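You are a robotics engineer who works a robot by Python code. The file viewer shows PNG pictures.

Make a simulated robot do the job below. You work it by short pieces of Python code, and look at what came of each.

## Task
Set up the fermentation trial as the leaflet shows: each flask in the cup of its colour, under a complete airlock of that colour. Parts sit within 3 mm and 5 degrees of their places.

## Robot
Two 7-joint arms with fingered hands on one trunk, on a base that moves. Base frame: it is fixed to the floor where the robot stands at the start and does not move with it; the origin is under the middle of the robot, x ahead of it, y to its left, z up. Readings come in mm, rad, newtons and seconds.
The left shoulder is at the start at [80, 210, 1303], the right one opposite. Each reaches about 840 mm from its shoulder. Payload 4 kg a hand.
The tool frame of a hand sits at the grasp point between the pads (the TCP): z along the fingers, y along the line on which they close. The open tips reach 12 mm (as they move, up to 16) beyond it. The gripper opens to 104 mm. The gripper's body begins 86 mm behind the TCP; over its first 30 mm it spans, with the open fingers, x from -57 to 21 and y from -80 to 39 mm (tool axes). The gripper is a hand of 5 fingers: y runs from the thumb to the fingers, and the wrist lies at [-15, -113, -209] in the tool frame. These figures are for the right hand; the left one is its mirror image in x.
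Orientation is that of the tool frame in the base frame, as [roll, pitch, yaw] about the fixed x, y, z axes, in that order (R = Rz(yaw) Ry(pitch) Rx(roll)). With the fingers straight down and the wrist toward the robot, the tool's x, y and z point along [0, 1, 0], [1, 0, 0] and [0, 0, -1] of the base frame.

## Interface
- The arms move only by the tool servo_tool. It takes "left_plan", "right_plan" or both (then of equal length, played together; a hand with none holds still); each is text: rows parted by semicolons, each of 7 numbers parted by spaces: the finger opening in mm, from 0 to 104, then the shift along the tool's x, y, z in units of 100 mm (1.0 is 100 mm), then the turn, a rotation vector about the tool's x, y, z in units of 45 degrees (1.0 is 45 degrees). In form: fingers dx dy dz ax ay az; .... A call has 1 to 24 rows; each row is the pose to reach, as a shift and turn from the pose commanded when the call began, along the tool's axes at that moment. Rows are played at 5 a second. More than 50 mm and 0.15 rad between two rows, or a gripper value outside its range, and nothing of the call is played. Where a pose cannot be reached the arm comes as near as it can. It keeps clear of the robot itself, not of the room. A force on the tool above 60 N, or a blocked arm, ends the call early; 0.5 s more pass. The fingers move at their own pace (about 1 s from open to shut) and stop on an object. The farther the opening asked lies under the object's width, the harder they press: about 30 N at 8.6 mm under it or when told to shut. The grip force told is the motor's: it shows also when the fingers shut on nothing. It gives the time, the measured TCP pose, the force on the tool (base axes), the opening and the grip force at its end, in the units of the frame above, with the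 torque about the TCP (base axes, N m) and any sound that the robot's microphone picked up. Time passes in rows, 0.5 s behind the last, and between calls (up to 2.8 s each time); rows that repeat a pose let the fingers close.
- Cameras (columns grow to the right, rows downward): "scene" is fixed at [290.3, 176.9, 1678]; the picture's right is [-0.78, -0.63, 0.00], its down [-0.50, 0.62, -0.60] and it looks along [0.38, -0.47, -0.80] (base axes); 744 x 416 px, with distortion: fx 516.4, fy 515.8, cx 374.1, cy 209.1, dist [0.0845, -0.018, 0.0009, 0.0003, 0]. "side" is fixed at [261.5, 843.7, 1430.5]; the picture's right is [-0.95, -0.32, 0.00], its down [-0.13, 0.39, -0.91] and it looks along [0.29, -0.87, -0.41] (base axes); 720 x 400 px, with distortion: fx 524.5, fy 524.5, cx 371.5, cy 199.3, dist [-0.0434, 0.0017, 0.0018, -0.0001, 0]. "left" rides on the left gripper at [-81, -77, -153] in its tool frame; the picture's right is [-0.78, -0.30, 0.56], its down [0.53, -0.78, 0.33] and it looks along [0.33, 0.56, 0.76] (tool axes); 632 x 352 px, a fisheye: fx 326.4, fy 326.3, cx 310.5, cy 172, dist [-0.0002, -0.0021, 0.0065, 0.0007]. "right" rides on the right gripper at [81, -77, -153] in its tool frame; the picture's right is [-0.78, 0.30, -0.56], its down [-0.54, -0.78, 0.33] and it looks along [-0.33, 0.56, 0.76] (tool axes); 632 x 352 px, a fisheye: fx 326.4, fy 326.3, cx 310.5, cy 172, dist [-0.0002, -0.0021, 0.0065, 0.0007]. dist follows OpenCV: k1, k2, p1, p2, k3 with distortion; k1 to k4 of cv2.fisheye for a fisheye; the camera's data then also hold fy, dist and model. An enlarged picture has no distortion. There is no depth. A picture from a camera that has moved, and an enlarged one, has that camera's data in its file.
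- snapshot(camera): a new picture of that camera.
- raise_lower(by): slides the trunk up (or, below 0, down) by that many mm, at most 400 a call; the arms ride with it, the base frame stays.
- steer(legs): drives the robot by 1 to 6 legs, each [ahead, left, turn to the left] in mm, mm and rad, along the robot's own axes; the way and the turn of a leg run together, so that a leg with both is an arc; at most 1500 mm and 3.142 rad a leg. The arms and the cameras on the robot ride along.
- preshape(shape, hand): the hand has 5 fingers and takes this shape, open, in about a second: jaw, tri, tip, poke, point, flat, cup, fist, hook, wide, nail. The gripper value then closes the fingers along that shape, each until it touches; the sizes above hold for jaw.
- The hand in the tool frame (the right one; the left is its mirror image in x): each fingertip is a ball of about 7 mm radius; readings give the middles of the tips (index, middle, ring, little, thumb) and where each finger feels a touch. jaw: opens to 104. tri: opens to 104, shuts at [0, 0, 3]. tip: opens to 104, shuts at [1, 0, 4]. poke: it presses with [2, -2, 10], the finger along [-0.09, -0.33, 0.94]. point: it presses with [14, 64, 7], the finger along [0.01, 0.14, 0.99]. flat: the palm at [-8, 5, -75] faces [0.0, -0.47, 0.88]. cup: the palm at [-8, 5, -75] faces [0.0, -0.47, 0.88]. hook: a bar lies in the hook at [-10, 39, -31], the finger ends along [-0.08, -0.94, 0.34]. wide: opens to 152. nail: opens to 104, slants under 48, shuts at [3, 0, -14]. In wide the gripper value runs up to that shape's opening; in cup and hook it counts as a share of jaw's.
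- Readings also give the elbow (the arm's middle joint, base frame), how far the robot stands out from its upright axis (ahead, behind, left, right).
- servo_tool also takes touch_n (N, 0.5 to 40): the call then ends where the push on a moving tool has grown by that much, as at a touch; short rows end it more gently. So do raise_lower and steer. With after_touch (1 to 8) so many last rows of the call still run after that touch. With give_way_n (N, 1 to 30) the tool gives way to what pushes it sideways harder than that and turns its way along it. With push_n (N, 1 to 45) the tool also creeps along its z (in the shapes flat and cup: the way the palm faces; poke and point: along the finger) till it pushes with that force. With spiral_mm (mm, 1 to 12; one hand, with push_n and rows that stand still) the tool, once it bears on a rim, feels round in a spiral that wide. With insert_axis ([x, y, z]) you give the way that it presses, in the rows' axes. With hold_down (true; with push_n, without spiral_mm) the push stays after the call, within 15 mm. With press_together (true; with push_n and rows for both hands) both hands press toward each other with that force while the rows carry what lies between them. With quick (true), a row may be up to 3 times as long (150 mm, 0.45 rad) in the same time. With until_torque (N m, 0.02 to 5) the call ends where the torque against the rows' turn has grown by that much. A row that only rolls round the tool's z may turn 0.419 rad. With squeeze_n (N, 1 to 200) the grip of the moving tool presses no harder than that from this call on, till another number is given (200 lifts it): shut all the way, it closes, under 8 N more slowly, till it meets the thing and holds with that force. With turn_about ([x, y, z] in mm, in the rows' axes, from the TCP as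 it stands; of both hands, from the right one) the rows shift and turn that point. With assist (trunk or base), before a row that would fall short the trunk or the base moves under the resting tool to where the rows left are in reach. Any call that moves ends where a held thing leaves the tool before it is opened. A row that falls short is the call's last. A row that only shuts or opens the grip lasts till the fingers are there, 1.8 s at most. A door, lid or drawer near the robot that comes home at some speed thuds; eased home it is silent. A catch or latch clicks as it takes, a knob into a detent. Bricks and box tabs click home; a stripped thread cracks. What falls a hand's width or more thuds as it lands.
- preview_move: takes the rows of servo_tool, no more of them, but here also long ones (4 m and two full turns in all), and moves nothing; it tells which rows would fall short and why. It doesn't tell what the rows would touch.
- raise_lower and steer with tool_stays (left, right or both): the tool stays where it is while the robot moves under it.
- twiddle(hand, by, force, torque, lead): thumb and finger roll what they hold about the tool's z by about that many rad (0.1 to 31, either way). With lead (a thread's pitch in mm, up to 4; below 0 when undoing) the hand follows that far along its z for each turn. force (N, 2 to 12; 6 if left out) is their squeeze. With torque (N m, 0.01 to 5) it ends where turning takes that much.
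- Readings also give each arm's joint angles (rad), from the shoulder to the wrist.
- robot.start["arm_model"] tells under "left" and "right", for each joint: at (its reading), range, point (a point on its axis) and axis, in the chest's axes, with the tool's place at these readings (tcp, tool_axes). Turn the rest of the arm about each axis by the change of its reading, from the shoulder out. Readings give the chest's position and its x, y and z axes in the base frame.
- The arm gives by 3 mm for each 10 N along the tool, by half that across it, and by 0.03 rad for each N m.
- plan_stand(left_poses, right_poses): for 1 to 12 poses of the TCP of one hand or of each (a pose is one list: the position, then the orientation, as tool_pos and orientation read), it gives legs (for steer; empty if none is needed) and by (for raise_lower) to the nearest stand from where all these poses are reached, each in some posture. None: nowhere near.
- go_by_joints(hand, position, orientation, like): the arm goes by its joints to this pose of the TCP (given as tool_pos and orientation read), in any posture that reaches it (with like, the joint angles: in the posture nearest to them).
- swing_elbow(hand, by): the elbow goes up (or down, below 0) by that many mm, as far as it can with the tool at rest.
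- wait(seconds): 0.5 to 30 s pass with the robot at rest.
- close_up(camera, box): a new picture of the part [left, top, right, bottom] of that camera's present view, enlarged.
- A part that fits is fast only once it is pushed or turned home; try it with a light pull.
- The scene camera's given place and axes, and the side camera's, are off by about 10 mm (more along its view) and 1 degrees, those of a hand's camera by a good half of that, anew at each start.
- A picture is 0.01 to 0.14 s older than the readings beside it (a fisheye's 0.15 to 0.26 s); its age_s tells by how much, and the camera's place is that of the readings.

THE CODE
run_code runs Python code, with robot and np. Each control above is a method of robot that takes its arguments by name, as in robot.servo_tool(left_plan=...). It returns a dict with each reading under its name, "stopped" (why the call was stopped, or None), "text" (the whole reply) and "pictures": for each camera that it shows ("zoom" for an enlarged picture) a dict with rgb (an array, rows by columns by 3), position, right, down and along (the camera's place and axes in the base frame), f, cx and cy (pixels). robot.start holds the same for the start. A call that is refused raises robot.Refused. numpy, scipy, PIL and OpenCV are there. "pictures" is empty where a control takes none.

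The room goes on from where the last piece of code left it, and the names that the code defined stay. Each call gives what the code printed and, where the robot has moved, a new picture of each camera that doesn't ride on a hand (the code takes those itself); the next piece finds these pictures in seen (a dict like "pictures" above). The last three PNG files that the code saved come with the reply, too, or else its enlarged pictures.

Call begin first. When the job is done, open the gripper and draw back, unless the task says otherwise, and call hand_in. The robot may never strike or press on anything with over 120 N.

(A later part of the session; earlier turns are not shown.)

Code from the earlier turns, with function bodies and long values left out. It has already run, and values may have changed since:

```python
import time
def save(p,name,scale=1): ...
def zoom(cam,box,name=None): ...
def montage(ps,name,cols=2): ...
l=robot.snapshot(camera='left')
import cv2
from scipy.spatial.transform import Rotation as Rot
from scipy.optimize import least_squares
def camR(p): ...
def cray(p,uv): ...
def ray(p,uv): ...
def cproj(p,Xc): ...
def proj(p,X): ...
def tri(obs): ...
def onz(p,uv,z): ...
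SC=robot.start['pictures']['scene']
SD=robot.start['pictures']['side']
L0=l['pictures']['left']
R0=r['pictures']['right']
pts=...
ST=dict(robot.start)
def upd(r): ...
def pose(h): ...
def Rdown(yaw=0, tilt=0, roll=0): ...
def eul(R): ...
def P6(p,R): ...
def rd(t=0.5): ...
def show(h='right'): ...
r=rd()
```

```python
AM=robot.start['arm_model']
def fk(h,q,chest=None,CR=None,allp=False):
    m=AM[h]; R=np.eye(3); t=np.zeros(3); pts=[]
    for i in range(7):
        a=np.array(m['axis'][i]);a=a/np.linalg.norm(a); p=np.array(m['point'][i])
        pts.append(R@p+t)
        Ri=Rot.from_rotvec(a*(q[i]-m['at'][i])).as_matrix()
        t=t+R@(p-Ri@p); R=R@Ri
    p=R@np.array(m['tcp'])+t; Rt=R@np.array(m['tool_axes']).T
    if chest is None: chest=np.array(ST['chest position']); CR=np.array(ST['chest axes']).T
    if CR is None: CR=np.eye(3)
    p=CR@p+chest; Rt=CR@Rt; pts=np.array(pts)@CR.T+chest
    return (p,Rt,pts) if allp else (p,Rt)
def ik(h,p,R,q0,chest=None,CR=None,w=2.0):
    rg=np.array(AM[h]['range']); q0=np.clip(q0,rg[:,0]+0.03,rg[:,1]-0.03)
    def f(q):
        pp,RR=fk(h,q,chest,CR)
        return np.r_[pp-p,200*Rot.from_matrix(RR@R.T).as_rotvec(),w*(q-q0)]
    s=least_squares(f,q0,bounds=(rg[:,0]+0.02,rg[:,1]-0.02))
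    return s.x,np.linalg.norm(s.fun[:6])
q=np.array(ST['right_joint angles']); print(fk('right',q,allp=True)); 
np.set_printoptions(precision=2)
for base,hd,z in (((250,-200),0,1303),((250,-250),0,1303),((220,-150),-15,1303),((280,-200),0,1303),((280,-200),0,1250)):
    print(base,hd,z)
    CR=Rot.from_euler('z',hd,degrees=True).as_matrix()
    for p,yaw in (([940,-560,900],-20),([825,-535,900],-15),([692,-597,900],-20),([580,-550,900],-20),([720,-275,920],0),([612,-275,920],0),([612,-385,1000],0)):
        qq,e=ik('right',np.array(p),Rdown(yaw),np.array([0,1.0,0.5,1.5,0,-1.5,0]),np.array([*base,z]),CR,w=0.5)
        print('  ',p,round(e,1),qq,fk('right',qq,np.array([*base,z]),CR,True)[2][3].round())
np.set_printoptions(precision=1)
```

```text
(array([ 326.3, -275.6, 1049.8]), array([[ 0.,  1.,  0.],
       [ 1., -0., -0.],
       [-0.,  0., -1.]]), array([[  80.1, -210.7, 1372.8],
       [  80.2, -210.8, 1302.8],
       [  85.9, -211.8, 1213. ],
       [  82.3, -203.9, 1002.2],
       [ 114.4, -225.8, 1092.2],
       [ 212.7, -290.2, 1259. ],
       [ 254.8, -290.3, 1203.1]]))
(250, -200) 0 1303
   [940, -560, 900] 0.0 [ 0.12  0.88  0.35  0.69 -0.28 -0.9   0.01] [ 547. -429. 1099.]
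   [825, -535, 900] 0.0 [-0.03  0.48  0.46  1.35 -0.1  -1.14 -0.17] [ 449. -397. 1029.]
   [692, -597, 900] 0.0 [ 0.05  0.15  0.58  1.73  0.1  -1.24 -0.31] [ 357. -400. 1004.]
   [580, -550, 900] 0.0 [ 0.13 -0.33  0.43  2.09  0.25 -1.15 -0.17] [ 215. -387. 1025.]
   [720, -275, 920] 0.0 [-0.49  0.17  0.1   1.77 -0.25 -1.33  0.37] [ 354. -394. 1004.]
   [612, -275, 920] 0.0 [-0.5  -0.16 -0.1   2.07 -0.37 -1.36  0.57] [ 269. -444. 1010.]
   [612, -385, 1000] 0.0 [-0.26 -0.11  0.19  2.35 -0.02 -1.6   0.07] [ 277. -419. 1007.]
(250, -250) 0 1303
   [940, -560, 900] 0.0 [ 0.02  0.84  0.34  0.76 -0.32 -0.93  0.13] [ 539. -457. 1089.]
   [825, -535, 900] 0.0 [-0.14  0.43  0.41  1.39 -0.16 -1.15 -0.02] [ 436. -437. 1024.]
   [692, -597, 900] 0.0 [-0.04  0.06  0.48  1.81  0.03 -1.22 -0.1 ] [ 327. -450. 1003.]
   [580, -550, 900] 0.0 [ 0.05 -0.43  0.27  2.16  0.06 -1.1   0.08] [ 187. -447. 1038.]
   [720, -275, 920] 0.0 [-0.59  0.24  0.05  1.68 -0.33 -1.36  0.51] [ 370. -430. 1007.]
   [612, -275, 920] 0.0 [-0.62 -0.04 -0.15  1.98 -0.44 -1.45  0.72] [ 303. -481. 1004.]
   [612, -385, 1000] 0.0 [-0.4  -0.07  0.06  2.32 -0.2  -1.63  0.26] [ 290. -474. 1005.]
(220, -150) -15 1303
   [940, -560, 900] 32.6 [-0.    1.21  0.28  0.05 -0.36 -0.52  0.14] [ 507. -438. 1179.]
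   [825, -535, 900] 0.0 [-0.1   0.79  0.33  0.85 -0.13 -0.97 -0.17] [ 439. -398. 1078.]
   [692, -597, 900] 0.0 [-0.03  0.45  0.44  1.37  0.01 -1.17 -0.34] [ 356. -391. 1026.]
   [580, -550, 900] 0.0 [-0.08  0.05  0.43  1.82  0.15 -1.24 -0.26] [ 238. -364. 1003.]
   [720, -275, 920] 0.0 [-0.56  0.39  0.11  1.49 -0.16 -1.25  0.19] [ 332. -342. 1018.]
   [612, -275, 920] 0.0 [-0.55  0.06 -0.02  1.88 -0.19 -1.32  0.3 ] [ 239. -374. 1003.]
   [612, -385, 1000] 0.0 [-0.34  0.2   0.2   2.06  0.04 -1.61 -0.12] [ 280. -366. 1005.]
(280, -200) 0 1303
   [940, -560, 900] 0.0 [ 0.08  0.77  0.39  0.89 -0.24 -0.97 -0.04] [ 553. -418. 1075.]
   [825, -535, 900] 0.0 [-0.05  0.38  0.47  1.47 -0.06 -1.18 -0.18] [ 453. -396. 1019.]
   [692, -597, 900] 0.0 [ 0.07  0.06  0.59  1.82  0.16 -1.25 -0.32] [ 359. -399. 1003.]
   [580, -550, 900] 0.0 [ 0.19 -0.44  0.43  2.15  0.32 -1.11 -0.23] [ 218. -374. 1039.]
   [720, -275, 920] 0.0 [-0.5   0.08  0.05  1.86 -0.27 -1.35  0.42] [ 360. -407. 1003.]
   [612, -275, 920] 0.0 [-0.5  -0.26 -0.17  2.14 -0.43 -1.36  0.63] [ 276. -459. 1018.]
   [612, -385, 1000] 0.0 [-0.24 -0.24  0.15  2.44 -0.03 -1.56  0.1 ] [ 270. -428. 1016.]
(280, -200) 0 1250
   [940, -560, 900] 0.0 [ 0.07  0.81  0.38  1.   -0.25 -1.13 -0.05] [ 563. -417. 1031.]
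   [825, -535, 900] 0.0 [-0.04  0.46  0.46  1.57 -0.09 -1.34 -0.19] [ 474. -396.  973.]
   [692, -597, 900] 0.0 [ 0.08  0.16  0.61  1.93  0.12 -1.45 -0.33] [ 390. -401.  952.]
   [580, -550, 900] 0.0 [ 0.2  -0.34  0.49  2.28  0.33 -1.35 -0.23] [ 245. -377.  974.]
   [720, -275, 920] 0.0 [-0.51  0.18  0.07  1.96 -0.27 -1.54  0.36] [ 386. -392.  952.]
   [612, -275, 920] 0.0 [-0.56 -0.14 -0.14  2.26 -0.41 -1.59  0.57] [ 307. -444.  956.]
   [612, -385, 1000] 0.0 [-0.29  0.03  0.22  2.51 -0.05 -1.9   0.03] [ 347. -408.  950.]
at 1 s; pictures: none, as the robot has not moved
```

```python
def fmt(rows): return '; '.join(' '.join(f'{x:.5f}' for x in r) for r in rows)
def grip(h,o,n=3,**kw):
    return upd(robot.servo_tool(**{h+'_plan':fmt([[o,0,0,0,0,0,0]]*n)},**kw))
ims=[]
for sh in ('tri','tip','jaw'):
    upd(robot.preshape(shape=sh,hand='right'))
    for o in (70,55,40,22):
        r=grip('right',o)
        print(sh,o,r['right_opening'],r['right_fingertips'])
        if o==40:
            ims.append(robot.snapshot(camera='right')['pictures']['right'])
            ims.append(zoom('scene',[480,170,660,290]))
print(r['text'])
montage(ims[0::2],'a.png');montage(ims[1::2],'b.png')
```

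```text
tri 70 70.8 [[9.3, 41.5, 3.7], [-8.4, 42.1, 4.3], [-24.3, -6.0, -55.3], [-36.6, -8.0, -62.4], [-0.2, -43.1, 3.3]]
tri 55 54.5 [[8.9, 34.5, 4.5], [-9.3, 33.9, 4.1], [-24.3, -6.0, -55.3], [-37.2, -7.5, -60.6], [-0.6, -34.7, 2.7]]
tri 40 39.9 [[8.9, 27.5, 3.6], [-9.4, 26.9, 4.3], [-24.3, -6.0, -55.3], [-35.7, -8.2, -61.6], [0.4, -27.6, 2.7]]
tri 22 19.6 [[9.4, 18.4, 3.5], [-8.9, 18.2, 4.0], [-24.8, -6.7, -55.9], [-37.5, -7.7, -61.8], [-0.2, -18.0, 3.0]]
tip 70 72.5 [[-0.2, 41.8, 3.7], [-9.2, -4.2, -46.7], [-24.6, -6.3, -55.5], [-37.5, -7.7, -61.8], [0.1, -43.4, 3.4]]
tip 55 54.0 [[0.5, 33.9, 4.8], [-9.2, -4.2, -46.7], [-24.6, -6.3, -55.5], [-37.5, -7.7, -61.8], [0.0, -34.2, 2.3]]
tip 40 40.3 [[0.8, 27.3, 3.9], [-9.3, -3.8, -48.1], [-24.6, -6.3, -55.5], [-37.5, -7.7, -61.8], [-0.3, -28.3, 3.3]]
tip 22 22.3 [[0.3, 16.1, 3.3], [-9.0, -3.8, -47.1], [-24.7, -6.5, -55.8], [-35.9, -8.4, -62.0], [0.0, -18.3, 1.8]]
jaw 70 68.9 [[5.5, 42.0, 3.2], [-10.7, 42.3, 3.8], [-27.9, 42.9, -0.5], [-42.9, 44.2, -12.9], [-0.4, -42.3, 2.9]]
jaw 55 54.5 [[5.8, 35.3, 4.3], [-11.0, 35.3, 4.9], [-28.3, 35.0, -0.2], [-43.1, 37.9, -12.2], [0.0, -35.1, 2.7]]
jaw 40 40.7 [[5.5, 27.1, 4.0], [-10.6, 27.2, 4.2], [-27.3, 28.1, 0.1], [-43.8, 29.5, -11.7], [0.2, -28.3, 2.8]]
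jaw 22 22.8 [[5.7, 18.1, 4.0], [-11.6, 17.8, 4.0], [-27.2, 18.2, -0.2], [-43.4, 20.7, -11.7], [-0.1, -18.8, 3.4]]
t: 21.6
left_tool_pos: [475.9, 122.6, 1108.2]
left_orientation: [-3.141, -0.001, 1.571]
left_contact_force: [0.5, -0.2, 1.4]
left_mean force: [0.13, -0.13, -0.02]
left_wrist_torque: [0.01, -0.04, 0.01]
left_opening: 103.7
left_gripper_force: 0.1
left_shape: jaw
left_fingertips: [[-6.6, 58.0, 3.4], [10.7, 58.5, 4.0], [27.7, 59.9, 0.0], [43.0, 57.1, -19.0], [-0.6, -59.3, 1.8]]
left_joint angles: [-0.199, 0.627, -0.063, 1.998, -0.133, -1.995, 0.168]
left_elbow: [235.4, 180.2, 1044.9]
right_tool_pos: [327.4, -275.3, 1047.9]
right_orientation: [-3.14, 0.0, 1.57]
right_contact_force: [-0.3, 0.7, 0.2]
right_mean force: [-0.11, -0.1, -0.05]
right_wrist_torque: [0.01, 0.05, 0.0]
right_opening: 22.8
right_gripper_force: 0.1
right_shape: jaw
right_fingertips: [[5.7, 18.1, 4.0], [-11.6, 17.8, 4.0], [-27.2, 18.2, -0.2], [-43.4, 20.7, -11.7], [-0.1, -18.8, 3.4]]
right_joint angles: [0.18, 0.061, 0.367, 2.471, 0.321, -1.943, -0.342]
right_elbow: [81.3, -201.6, 1000.8]
right joints allow a turn about the tool's z of: [0.698, -0.175]
trunk travel left (down, up): [-678.0, 162.0]
robot x, y, heading: [1.1, -0.2, 0.001]
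stands out: [553.0, 270.0, 286.0, 337.0]
chest position: [2.5, -1.1, 1302.7]
chest axes: [[1.0, 0.0, -0.0018], [0.0, 1.0, 0.0003], [0.0018, -0.0003, 1.0]]
at 22 s; pictures: scene, side, a.png, b.png
```

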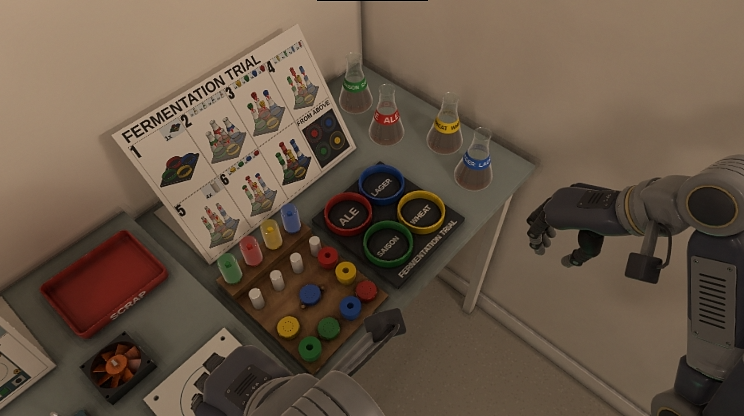

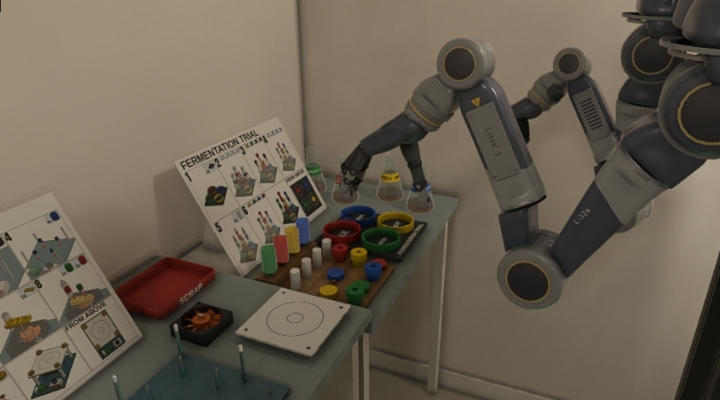

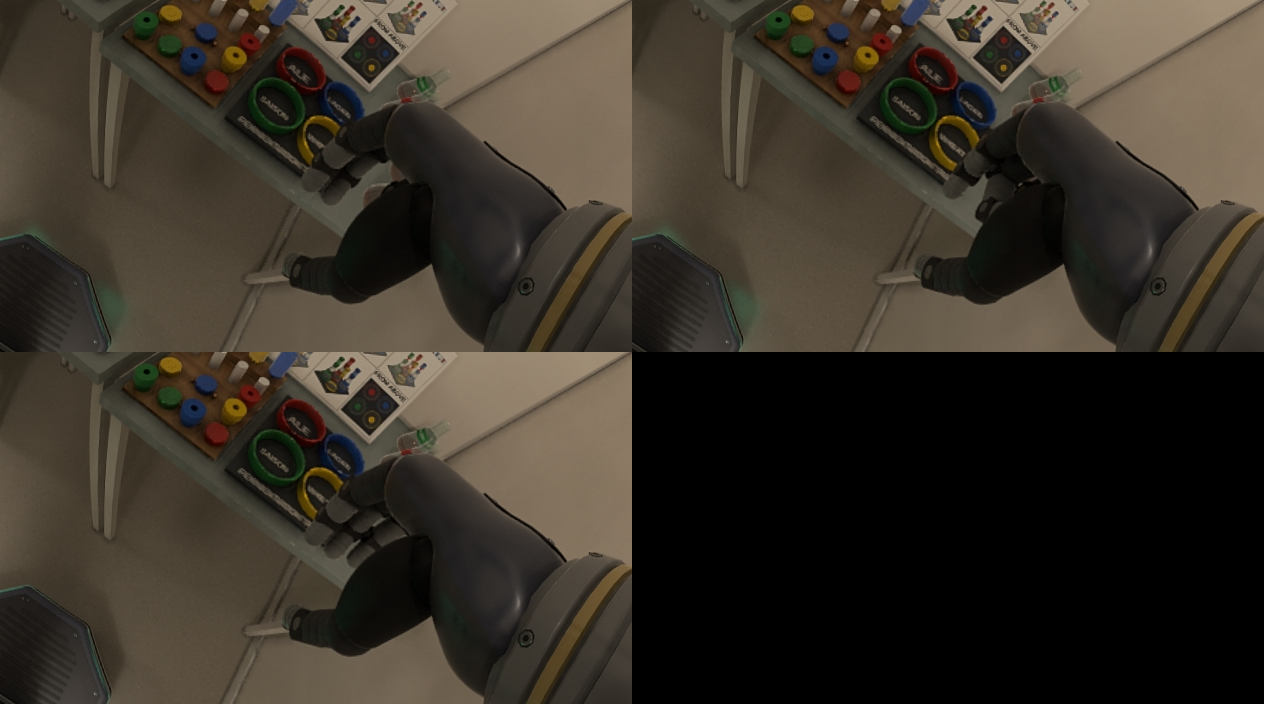

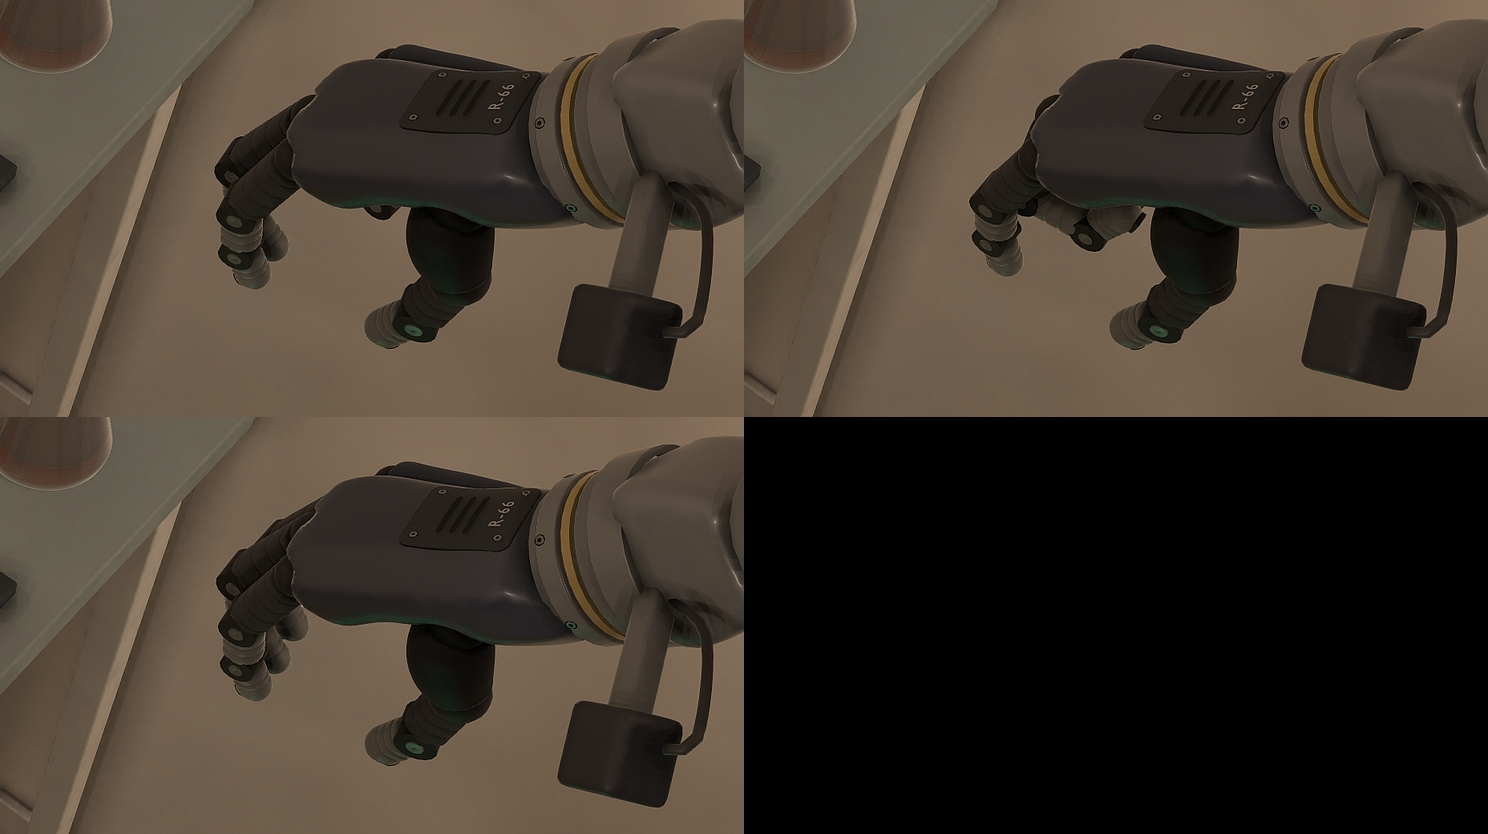

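```python
for i in range(5):
    r=rd(); print(r['right_tool_pos'],r['right_orientation'],r['left_tool_pos'],r['right_joint angles'],r['right_elbow'])
for i in range(3):
    p=robot.snapshot(camera='right'); print(p.keys() if i==0 else '',p['pictures']['right']['position'],p['pictures']['right']['along']*1000)
OPEN={'left':104,'right':22}
def rows_to(h,p1,R1,o=None,step=25,astep=0.1,base=None,frm=None,ease=True):
    p0,R0=base if base is not None else pose(h)
    pa,Ra=frm if frm is not None else (p0,R0)
    if o is None:o=OPEN[h]
    d=np.array(p1,float)-pa; rv=Rot.from_matrix(Ra.T@R1).as_rotvec()
    n=max(1,int(np.ceil(max(np.linalg.norm(d)/step,np.linalg.norm(rv)/astep))))
    if ease and n>=3:
        w=np.r_[0.35,0.7,np.ones(n-2),0.7,0.35]; s=np.cumsum(w)/w.sum()
    else: s=np.arange(1,n+1)/n
    return [(pa+d*t,Ra@Rot.from_rotvec(rv*t).as_matrix()) for t in s]
def rel(base,p,R,o):
    p0,R0=base
    return [o,*(R0.T@(p-p0)/100),*(Rot.from_matrix(R0.T@R).as_rotvec()/(np.pi/4))]
def play(h,path,o=None,**kw):
    if o is None:o=OPEN[h]
    OPEN[h]=o
    base=pose(h)
    while path:
        n=len(path); k=n if n<=24 else int(np.ceil(n/np.ceil(n/24)))
        seg,path=path[:k],path[k:]
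        r=upd(robot.servo_tool(**{h+'_plan':fmt([rel(base,p,R,o) for p,R in seg])},**kw))
        if r['stopped']:
            print('STOPPED',r['stopped']); return r
        base=seg[-1]
    return r
def move(h,p,R=None,o=None,step=25,astep=0.1,**kw):
    if R is None:R=pose(h)[1]
    r=play(h,rows_to(h,p,R,step=step,astep=astep),o,**kw)
    e=np.array(p)-pose(h)[0]; ea=np.linalg.norm(Rot.from_matrix(R.T@pose(h)[1]).as_rotvec())
    if not r['stopped'] and (np.linalg.norm(e)>4 or ea>0.03): print('OFF by',e,round(ea,3)); 
    return r
def preview(h,poses):
    base=pose(h)
    return robot.preview_move(**{h+'_plan':fmt([rel(base,np.array(p,float),R,OPEN[h]) for p,R in poses])})['text']
def setgrip(h,o,n=3,**kw):
    OPEN[h]=o; return grip(h,o,n,**kw)
upd(robot.preshape(shape='tri',hand='right')); setgrip('right',70)
print(preview('left',[([330,220,1000],Rdown(-20))]))
print(preview('left',[([300,150,950],Rdown(-45))]))
```

```text
[327.4, -275.3, 1047.9] [-3.14, 0.0, 1.57] [475.9, 122.6, 1108.2] [0.18, 0.061, 0.367, 2.471, 0.321, -1.943, -0.342] [81.3, -201.6, 1000.8]
[327.4, -275.3, 1047.9] [-3.14, 0.0, 1.57] [475.9, 122.6, 1108.2] [0.18, 0.061, 0.367, 2.471, 0.321, -1.943, -0.344] [81.3, -201.6, 1000.8]
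[327.4, -275.3, 1047.9] [-3.14, 0.0, 1.57] [475.9, 122.6, 1108.2] [0.18, 0.061, 0.367, 2.471, 0.321, -1.943, -0.342] [81.3, -201.6, 1000.8]
[327.4, -275.3, 1047.9] [-3.14, 0.0, 1.57] [475.9, 122.6, 1108.2] [0.18, 0.061, 0.367, 2.471, 0.321, -1.943, -0.342] [81.3, -201.6, 1000.8]
[327.4, -275.3, 1047.9] [-3.14, 0.0, 1.57] [475.9, 122.6, 1108.2] [0.18, 0.061, 0.367, 2.471, 0.321, -1.943, -0.342] [81.3, -201.6, 1000.8]
dict_keys(['stopped', 'text', 'taken', 'pictures']) [ 251.5 -192.2 1202.8] [ 554.3 -335.7 -761.6]
 [ 251.5 -192.2 1202.8] [ 554.3 -335.7 -761.6]
 [ 251.5 -192.2 1202.8] [ 554.3 -335.7 -761.6]
every row is in reach
left fingertips at the last pose, as now bent (base frame): [[382.0, 194.0, 998.0], [389.0, 210.0, 997.0], [395.0, 226.0, 1001.0], [398.0, 241.0, 1020.0], [274.0, 240.0, 999.0]]
every row is in reach
left fingertips at the last pose, as now bent (base frame): [[336.0, 105.0, 948.0], [349.0, 116.0, 947.0], [362.0, 127.0, 951.0], [370.0, 140.0, 970.0], [258.0, 192.0, 949.0]]
at 26 s; pictures: scene, side
```

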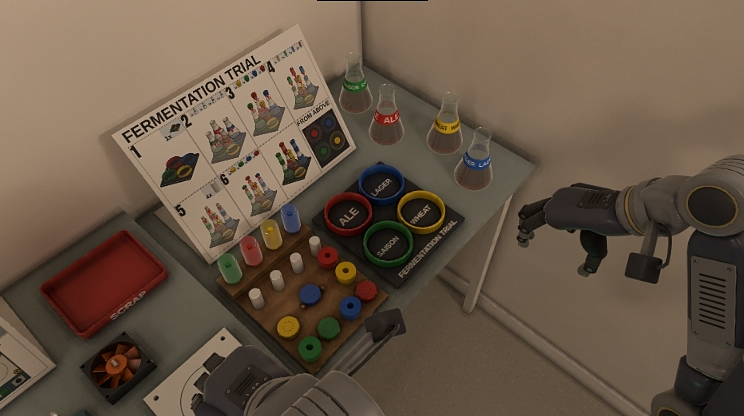

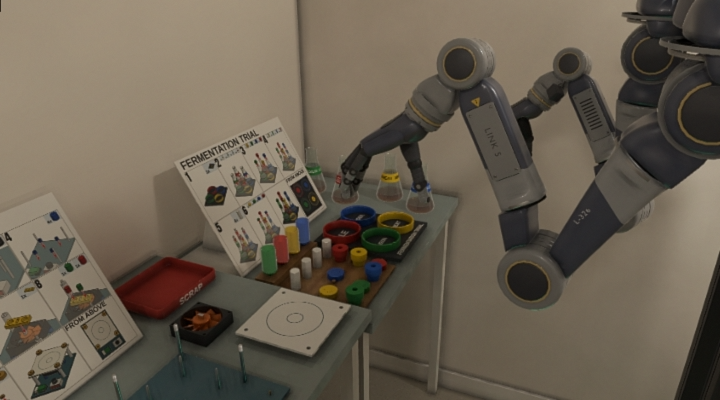

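```python
upd(robot.preshape(shape='tri',hand='left')); OPEN['left']=30
print(preview('left',[([330,220,1000],Rdown(-20)),([200,240,930],Rdown(-20))]))
move('left',[330,220,1000],Rdown(-20)); show('left')
move('left',[200,240,930],Rdown(-20)); show('left'); print(ST['left_joint angles'],ST['stands out'])
```

```text
every row is in reach
left fingertips at the last pose, as now bent (base frame): [[251.0, 211.0, 927.0], [258.0, 228.0, 926.0], [202.0, 266.0, 983.0], [203.0, 277.0, 985.0], [144.0, 260.0, 928.0]]
left t 30.0 p [330.2 219.7 998.7] z [   0.3    0.1 -100. ] yaw -19.9 F [0.3, -0.7, -0.4] T [-0.05, -0.01, 0.04] open 30.5 grip 0.1 elbow [14.2, 194.5, 1010.3] stop None
left t 32.1 p [198.8 240.  931. ] z [   0.3    0.1 -100. ] yaw -19.9 F [-0.2, -0.4, 0.6] T [0.03, -0.01, 0.01] open 30.5 grip 0.0 elbow [-159.7, 135.0, 1135.3] stop None
[0.267, -0.927, 0.464, 2.393, 0.922, -1.157, -1.058] [398.0, 270.0, 349.0, 337.0]
at 32 s; pictures: scene, side
```

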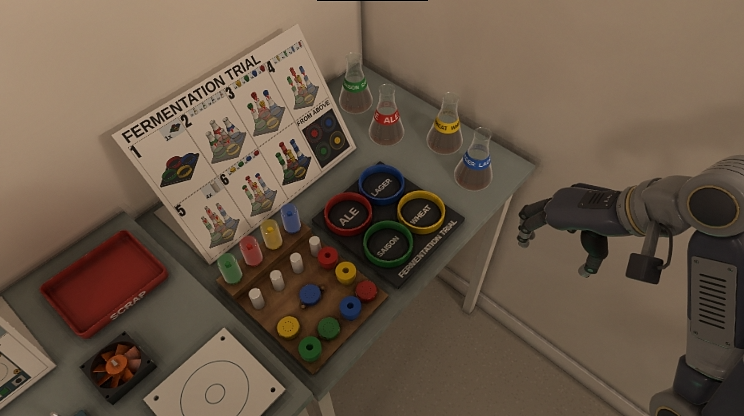

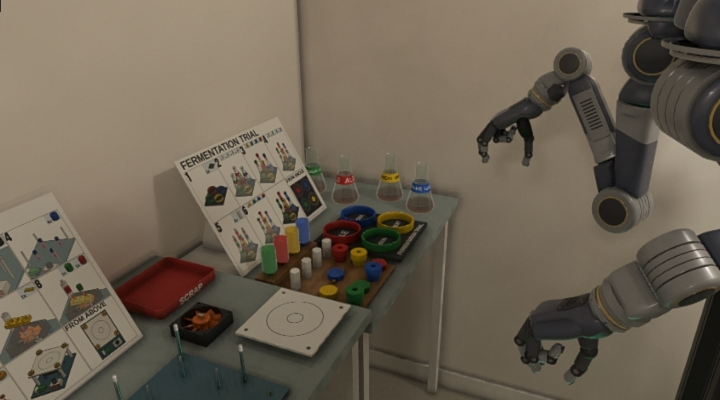

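```python
REF={'scene':[],'side':[]}
for x0 in (110,210,310,410):
    for y0 in (30,90,150,210,270,330):
        REF['scene'].append(zoom('scene',[x0,y0,x0+124,y0+69]))
for x0 in (170,270,350):
    for y0 in (120,175,230,280):
        REF['side'].append(zoom('side',[x0,y0,x0+120,y0+66]))
print({k:v for k,v in REF['scene'][0].items() if k!='rgb'})
r=upd(robot.steer(legs=[[130,-190,0]],touch_n=15)); print(r['stopped'],r['robot x, y, heading'],r['stands out']); show('left');show('right')
save(robot.snapshot(camera='left')['pictures']['left'],'a.png',1.5)
```

```text
{'position': array([ 290.3,  176.9, 1678. ]), 'right': array([-0.8, -0.6,  0. ]), 'down': array([-0.5,  0.6, -0.6]), 'along': array([ 0.4, -0.5, -0.8]), 'f': 3127.4, 'cx': 1572.1, 'cy': 1070.5, 'age_s': 0.041}
None [122.6, -191.0, -0.008] [399.0, 270.0, 349.0, 337.0]
left t 37.2 p [327.5  46.6 930.4] z [  -0.6   -0.4 -100. ] yaw -20.2 F [0.3, 0.6, -0.1] T [0.02, -0.01, -0.02] open 30.5 grip 0.0 elbow [-28.2, -57.0, 1132.8] stop None
right t 37.2 p [ 452.  -468.2 1047.9] z [  -0.1    0.1 -100. ] yaw -0.4 F [-0.1, -1.1, -0.3] T [0.02, 0.02, 0.01] open 68.8 grip 0.0 elbow [210.4, -396.3, 1001.6] stop None
at 37 s; pictures: scene, side, a.png
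```

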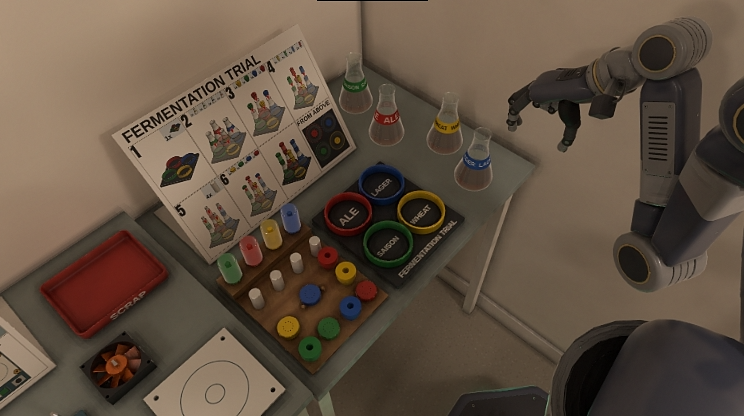

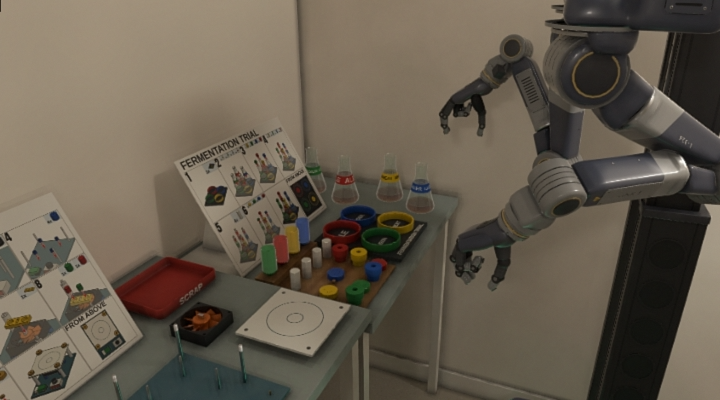

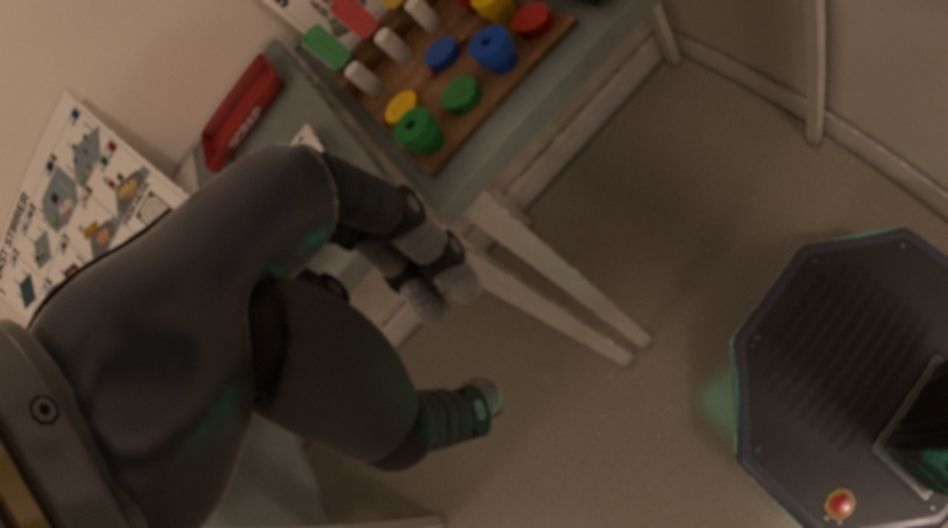

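```python
r=upd(robot.steer(legs=[[142,0,0]],touch_n=15)); print(r['stopped'],r['robot x, y, heading'],r['stands out']); show('left');show('right')
print(ST['chest position'],ST['chest axes'])
save(robot.snapshot(camera='right')['pictures']['right'],'a.png',1.5)
```

```text
None [266.3, -189.3, -0.013] [399.0, 270.0, 350.0, 336.0]
left t 40.4 p [466.3  45.1 931.2] z [  -0.5   -0.5 -100. ] yaw -20.3 F [0.4, 0.8, -0.2] T [0.0, 0.05, 0.03] open 30.5 grip 0.2 elbow [107.3, -55.4, 1130.7] stop None
right t 40.4 p [ 589.4 -470.9 1047.5] z [  -0.1   -0.1 -100. ] yaw -0.5 F [0.3, -0.7, -0.2] T [0.04, 0.03, 0.04] open 68.8 grip 0.2 elbow [344.6, -396.7, 998.6] stop None
[266.8, -193.7, 1301.4] [[1.0, -0.0085, -0.0014], [0.0085, 1.0, 0.0002], [0.0014, -0.0002, 1.0]]
at 40 s; pictures: scene, side, a.png
```

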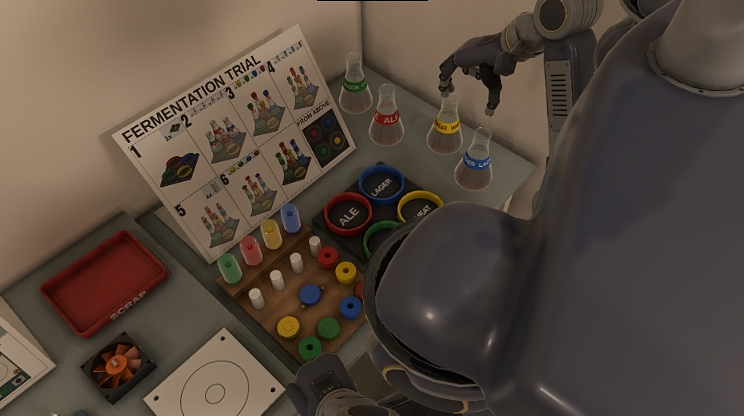

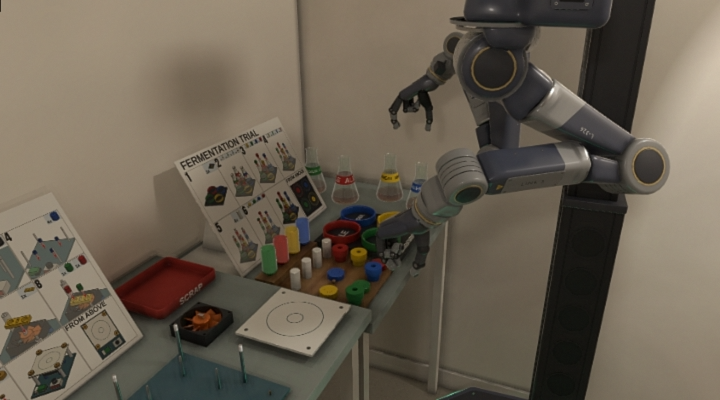

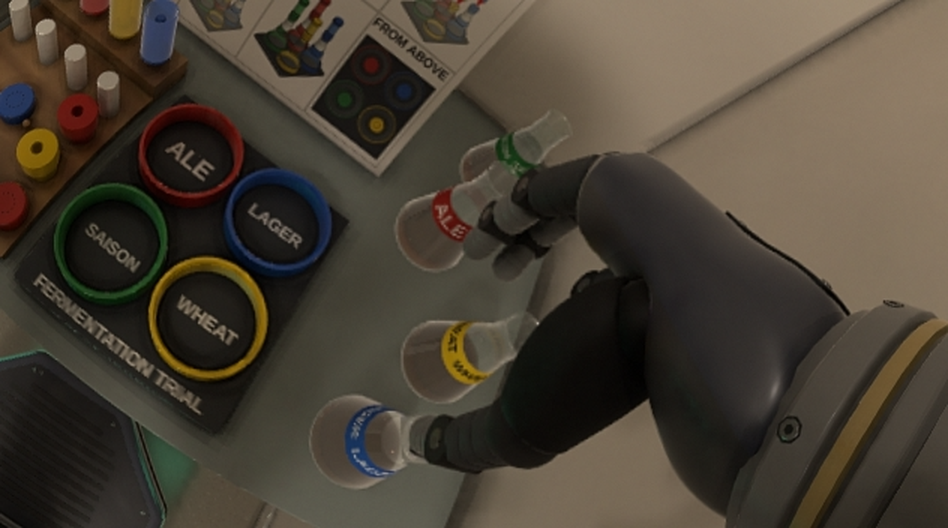

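```python
def snap(cam):
    p=robot.snapshot(camera=cam)['pictures'][cam]; p['cam']=cam
    if cam in('left','right'): p['tool']=pose(cam)
    return p
def zoomat(base,X,halfpx,name=None):
    cam=base['cam']; uv=proj(base,X); H,W=base['rgb'].shape[:2]
    hw=halfpx; hh=halfpx*H/W
    cx=np.clip(uv[0],hw,W-hw); cy=np.clip(uv[1],hh,H-hh)
    p=zoom(cam,[float(cx-hw),float(cy-hh),float(cx+hw),float(cy+hh)],name); p['cam']=cam
    if 'tool' in base: p['tool']=base['tool']
    return p
def mount(p):
    t,R=p['tool']; return R.T@(p['position']-t), R.T@camR(p)
s=snap('right'); np.set_printoptions(precision=4); print(mount(s))
z=zoomat(s,[615,-385,785],53,'a.png'); print({k:v for k,v in z.items() if k!='rgb'},z['rgb'].shape)
move('right',[640,-330,1030],Rdown(0)); show()
s=snap('right'); print(mount(s)); save(s,'b.png',1.5)
z=zoomat(s,[580,-168,795],53,'c.png'); print({k:v for k,v in z.items() if k!='rgb'})
np.set_printoptions(precision=1)
```

```text
(array([  82.6882,  -75.223 , -154.1382]), array([[-0.7777, -0.5336, -0.3322],
       [ 0.2963, -0.7772,  0.555 ],
       [-0.5545,  0.3332,  0.7626]]))
{'position': array([ 515. , -387.4, 1201.6]), 'right': array([ 0.2898, -0.7797,  0.5551]), 'down': array([-0.7821, -0.5271, -0.3322]), 'along': array([ 0.5516, -0.3378, -0.7626]), 'f': 1418.8, 'cx': 1128.1, 'cy': 76.2, 'age_s': 0.217, 'cam': 'right', 'tool': (array([ 589.4, -470.9, 1047.5]), array([[ 0.0088,  1.    , -0.0006],
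       [ 1.    , -0.0088, -0.001 ],
       [-0.001 , -0.0006, -1.    ]]))} (632, 632, 3)
right t 43.3 p [ 638.8 -329.8 1031.8] z [  -0.1    0.1 -100. ] yaw -0.0 F [-0.7, -0.1, 0.1] T [-0.02, -0.02, -0.02] open 68.8 grip 0.0 elbow [351.3, -405.6, 1000.8] stop None
(array([  82.1926,  -75.2557, -152.3733]), array([[-0.7759, -0.5341, -0.3359],
       [ 0.2945, -0.7774,  0.5558],
       [-0.558 ,  0.3323,  0.7605]]))
{'position': array([ 563.7, -247.7, 1184.3]), 'right': array([ 0.2942, -0.7767,  0.557 ]), 'down': array([-0.778 , -0.5331, -0.3324]), 'along': array([ 0.5551, -0.3356, -0.7612]), 'f': 900.5, 'cx': 1257.8, 'cy': 53.2, 'age_s': 0.228, 'cam': 'right', 'tool': (array([ 638.8, -329.8, 1031.8]), array([[ 0.0008,  1.    , -0.0006],
       [ 1.    , -0.0008,  0.001 ],
       [ 0.001 , -0.0006, -1.    ]]))}
at 43 s; pictures: scene, side, a.png, b.png, c.png
```

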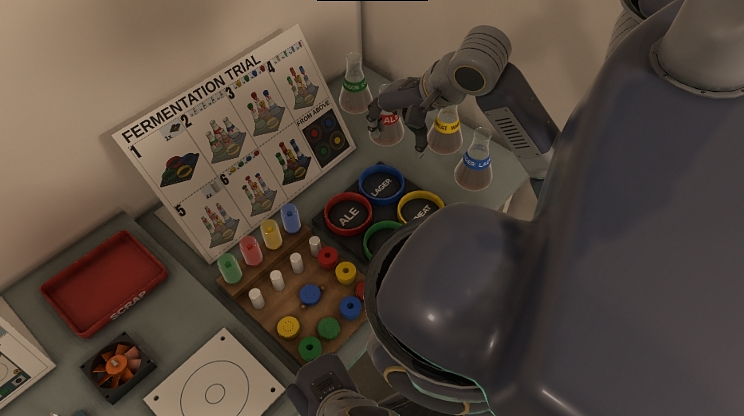

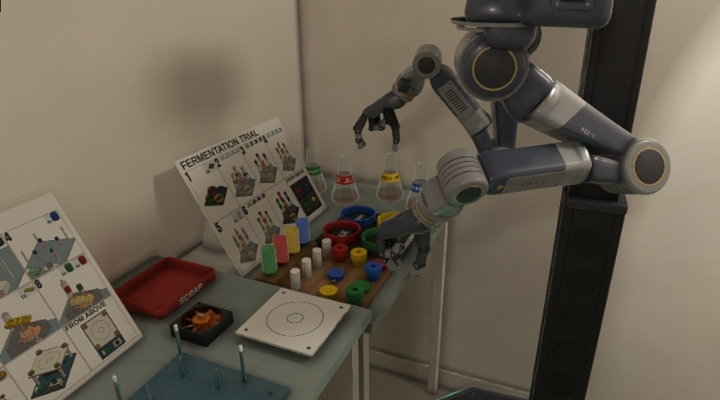

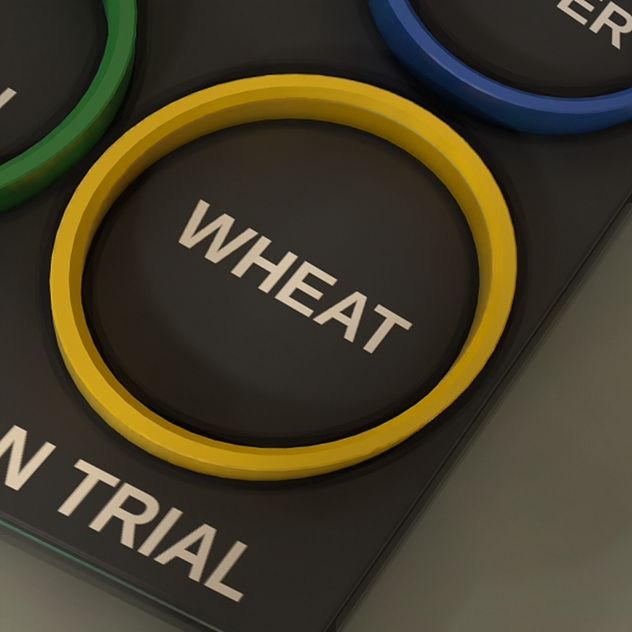

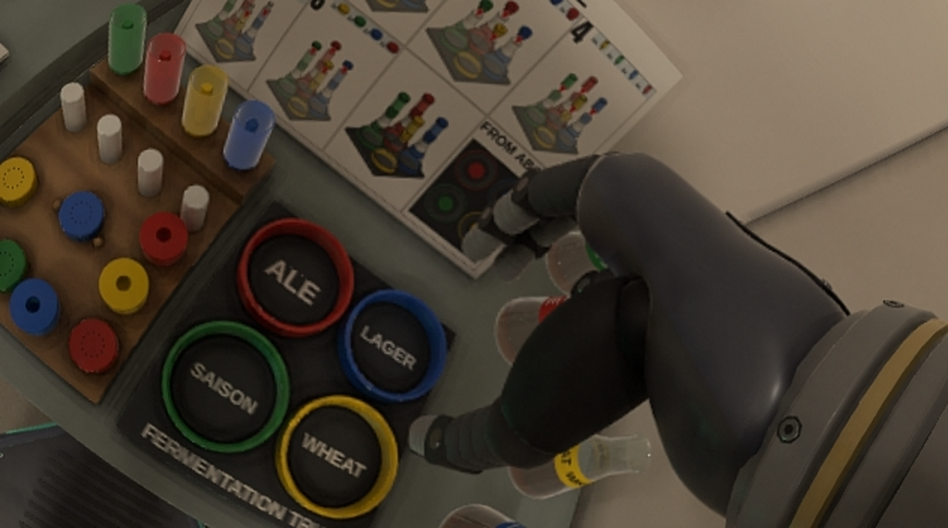

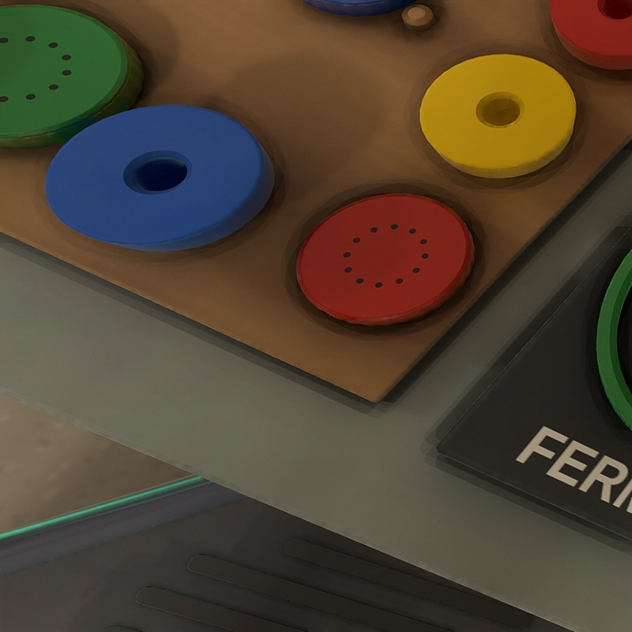

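```python
VIEWS=[]
TGT={'tray_r':[722,-278,785],'tray_g':[612,-273,785],'tray_b':[717,-387,785],'tray_y':[607,-382,785],'txt1':[555,-290,785],'txt2':[550,-380,785],
     'b1':[620,-45,800],'b2':[610,-145,800],'b3':[740,-60,830],'b4':[735,-150,830],
     'l1':[880,-380,850],'l2':[890,-250,850],'l3':[900,-110,850],'l4':[945,-380,960],'l5':[955,-250,960],'l6':[965,-110,960],
     'fg':[940,-560,850],'fr':[825,-535,850],'fy':[692,-597,850],'fb':[580,-550,850]}
def inview(s,X,m=15):
    Xc=(np.array(X)-s['position'])@camR(s)
    if Xc[2]<0.3*np.linalg.norm(Xc): return False
    uv=proj(s,X);H,W=s['rgb'].shape[:2]
    return m<uv[0]<W-m and m<uv[1]<H-m
def collect(cam,tg=None,cmd=None,size=70):
    rd(0.5); s=snap(cam); zs={}
    for k,X in (tg or TGT).items():
        if inview(s,X):
            d=np.linalg.norm(np.array(X)-s['position'])
            try: zs[k]=zoomat(s,X,max(53,size*326/d))
            except robot.Refused as e: print(k,e)
    v={'cam':cam,'s':s,'z':zs,'cmd':cmd}; VIEWS.append(v); return v
t0=time.time()
v=collect('right'); print(len(v['z']),time.time()-t0)
for p,R in (([680,-220,1010],Rdown(0)),([700,-150,1030],Rdown(30)),([720,-260,1030],Rdown(50)),([760,-330,1060],Rdown(25,20)),([740,-400,1050],Rdown(0,20)),([720,-300,1010],Rdown(-25,15))):
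    t=preview('right',[(p,R)])
    if not t.startswith('every'): print(p,t); continue
    move('right',p,R); show(); v=collect('right',cmd=(p,R)); print(len(v['z']),time.time()-t0)
montage([v['s'] for v in VIEWS],'a.png',3)
```

```text
14 15.635503768920898
right t 45.6 p [ 681.  -218.9 1007.4] z [  -0.1   -0.1 -100. ] yaw -0.2 F [-0.7, 0.6, 0.1] T [0.02, 0.02, -0.02] open 68.8 grip 0.1 elbow [404.6, -377.9, 1009.9] stop None
13 34.235578536987305
right t 47.9 p [ 700.1 -151.3 1031.3] z [  -0.4   -0.1 -100. ] yaw 30.4 F [0.2, -0.4, -0.5] T [0.0, -0.04, 0.0] open 68.8 grip 0.0 elbow [455.2, -359.0, 1026.1] stop None
10 54.06856036186218
right t 50.1 p [ 719.7 -261.  1031.4] z [   0.5    0.7 -100. ] yaw 50.0 F [-0.4, 0.6, -0.5] T [0.01, -0.03, 0.0] open 68.8 grip 0.0 elbow [450.7, -390.4, 1021.4] stop None
13 74.1295428276062
right t 52.6 p [ 760.3 -329.7 1059.6] z [ 30.7  14.1 -94.1] yaw 24.9 F [-0.1, -0.3, 0.3] T [0.0, 0.01, 0.0] open 68.8 grip 0.1 elbow [394.3, -401.7, 1005.4] stop None
9 91.3526885509491
right t 55.0 p [ 738.4 -400.4 1049.7] z [ 34.5  -0.1 -93.8] yaw 0.0 F [-1.3, 0.1, 0.9] T [0.0, -0.01, -0.02] open 68.8 grip 0.0 elbow [339.6, -406.0, 999.6] stop None
8 102.80738711357117
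right t 57.2 p [ 720.8 -298.3 1011.5] z [ 23.6 -11.1 -96.5] yaw -25.1 F [-0.3, 0.4, 0.0] T [-0.02, 0.05, 0.02] open 68.8 grip 0.0 elbow [379.5, -395.0, 1002.5] stop None
11 117.97820115089417
at 58 s; pictures: scene, side, a.png
```

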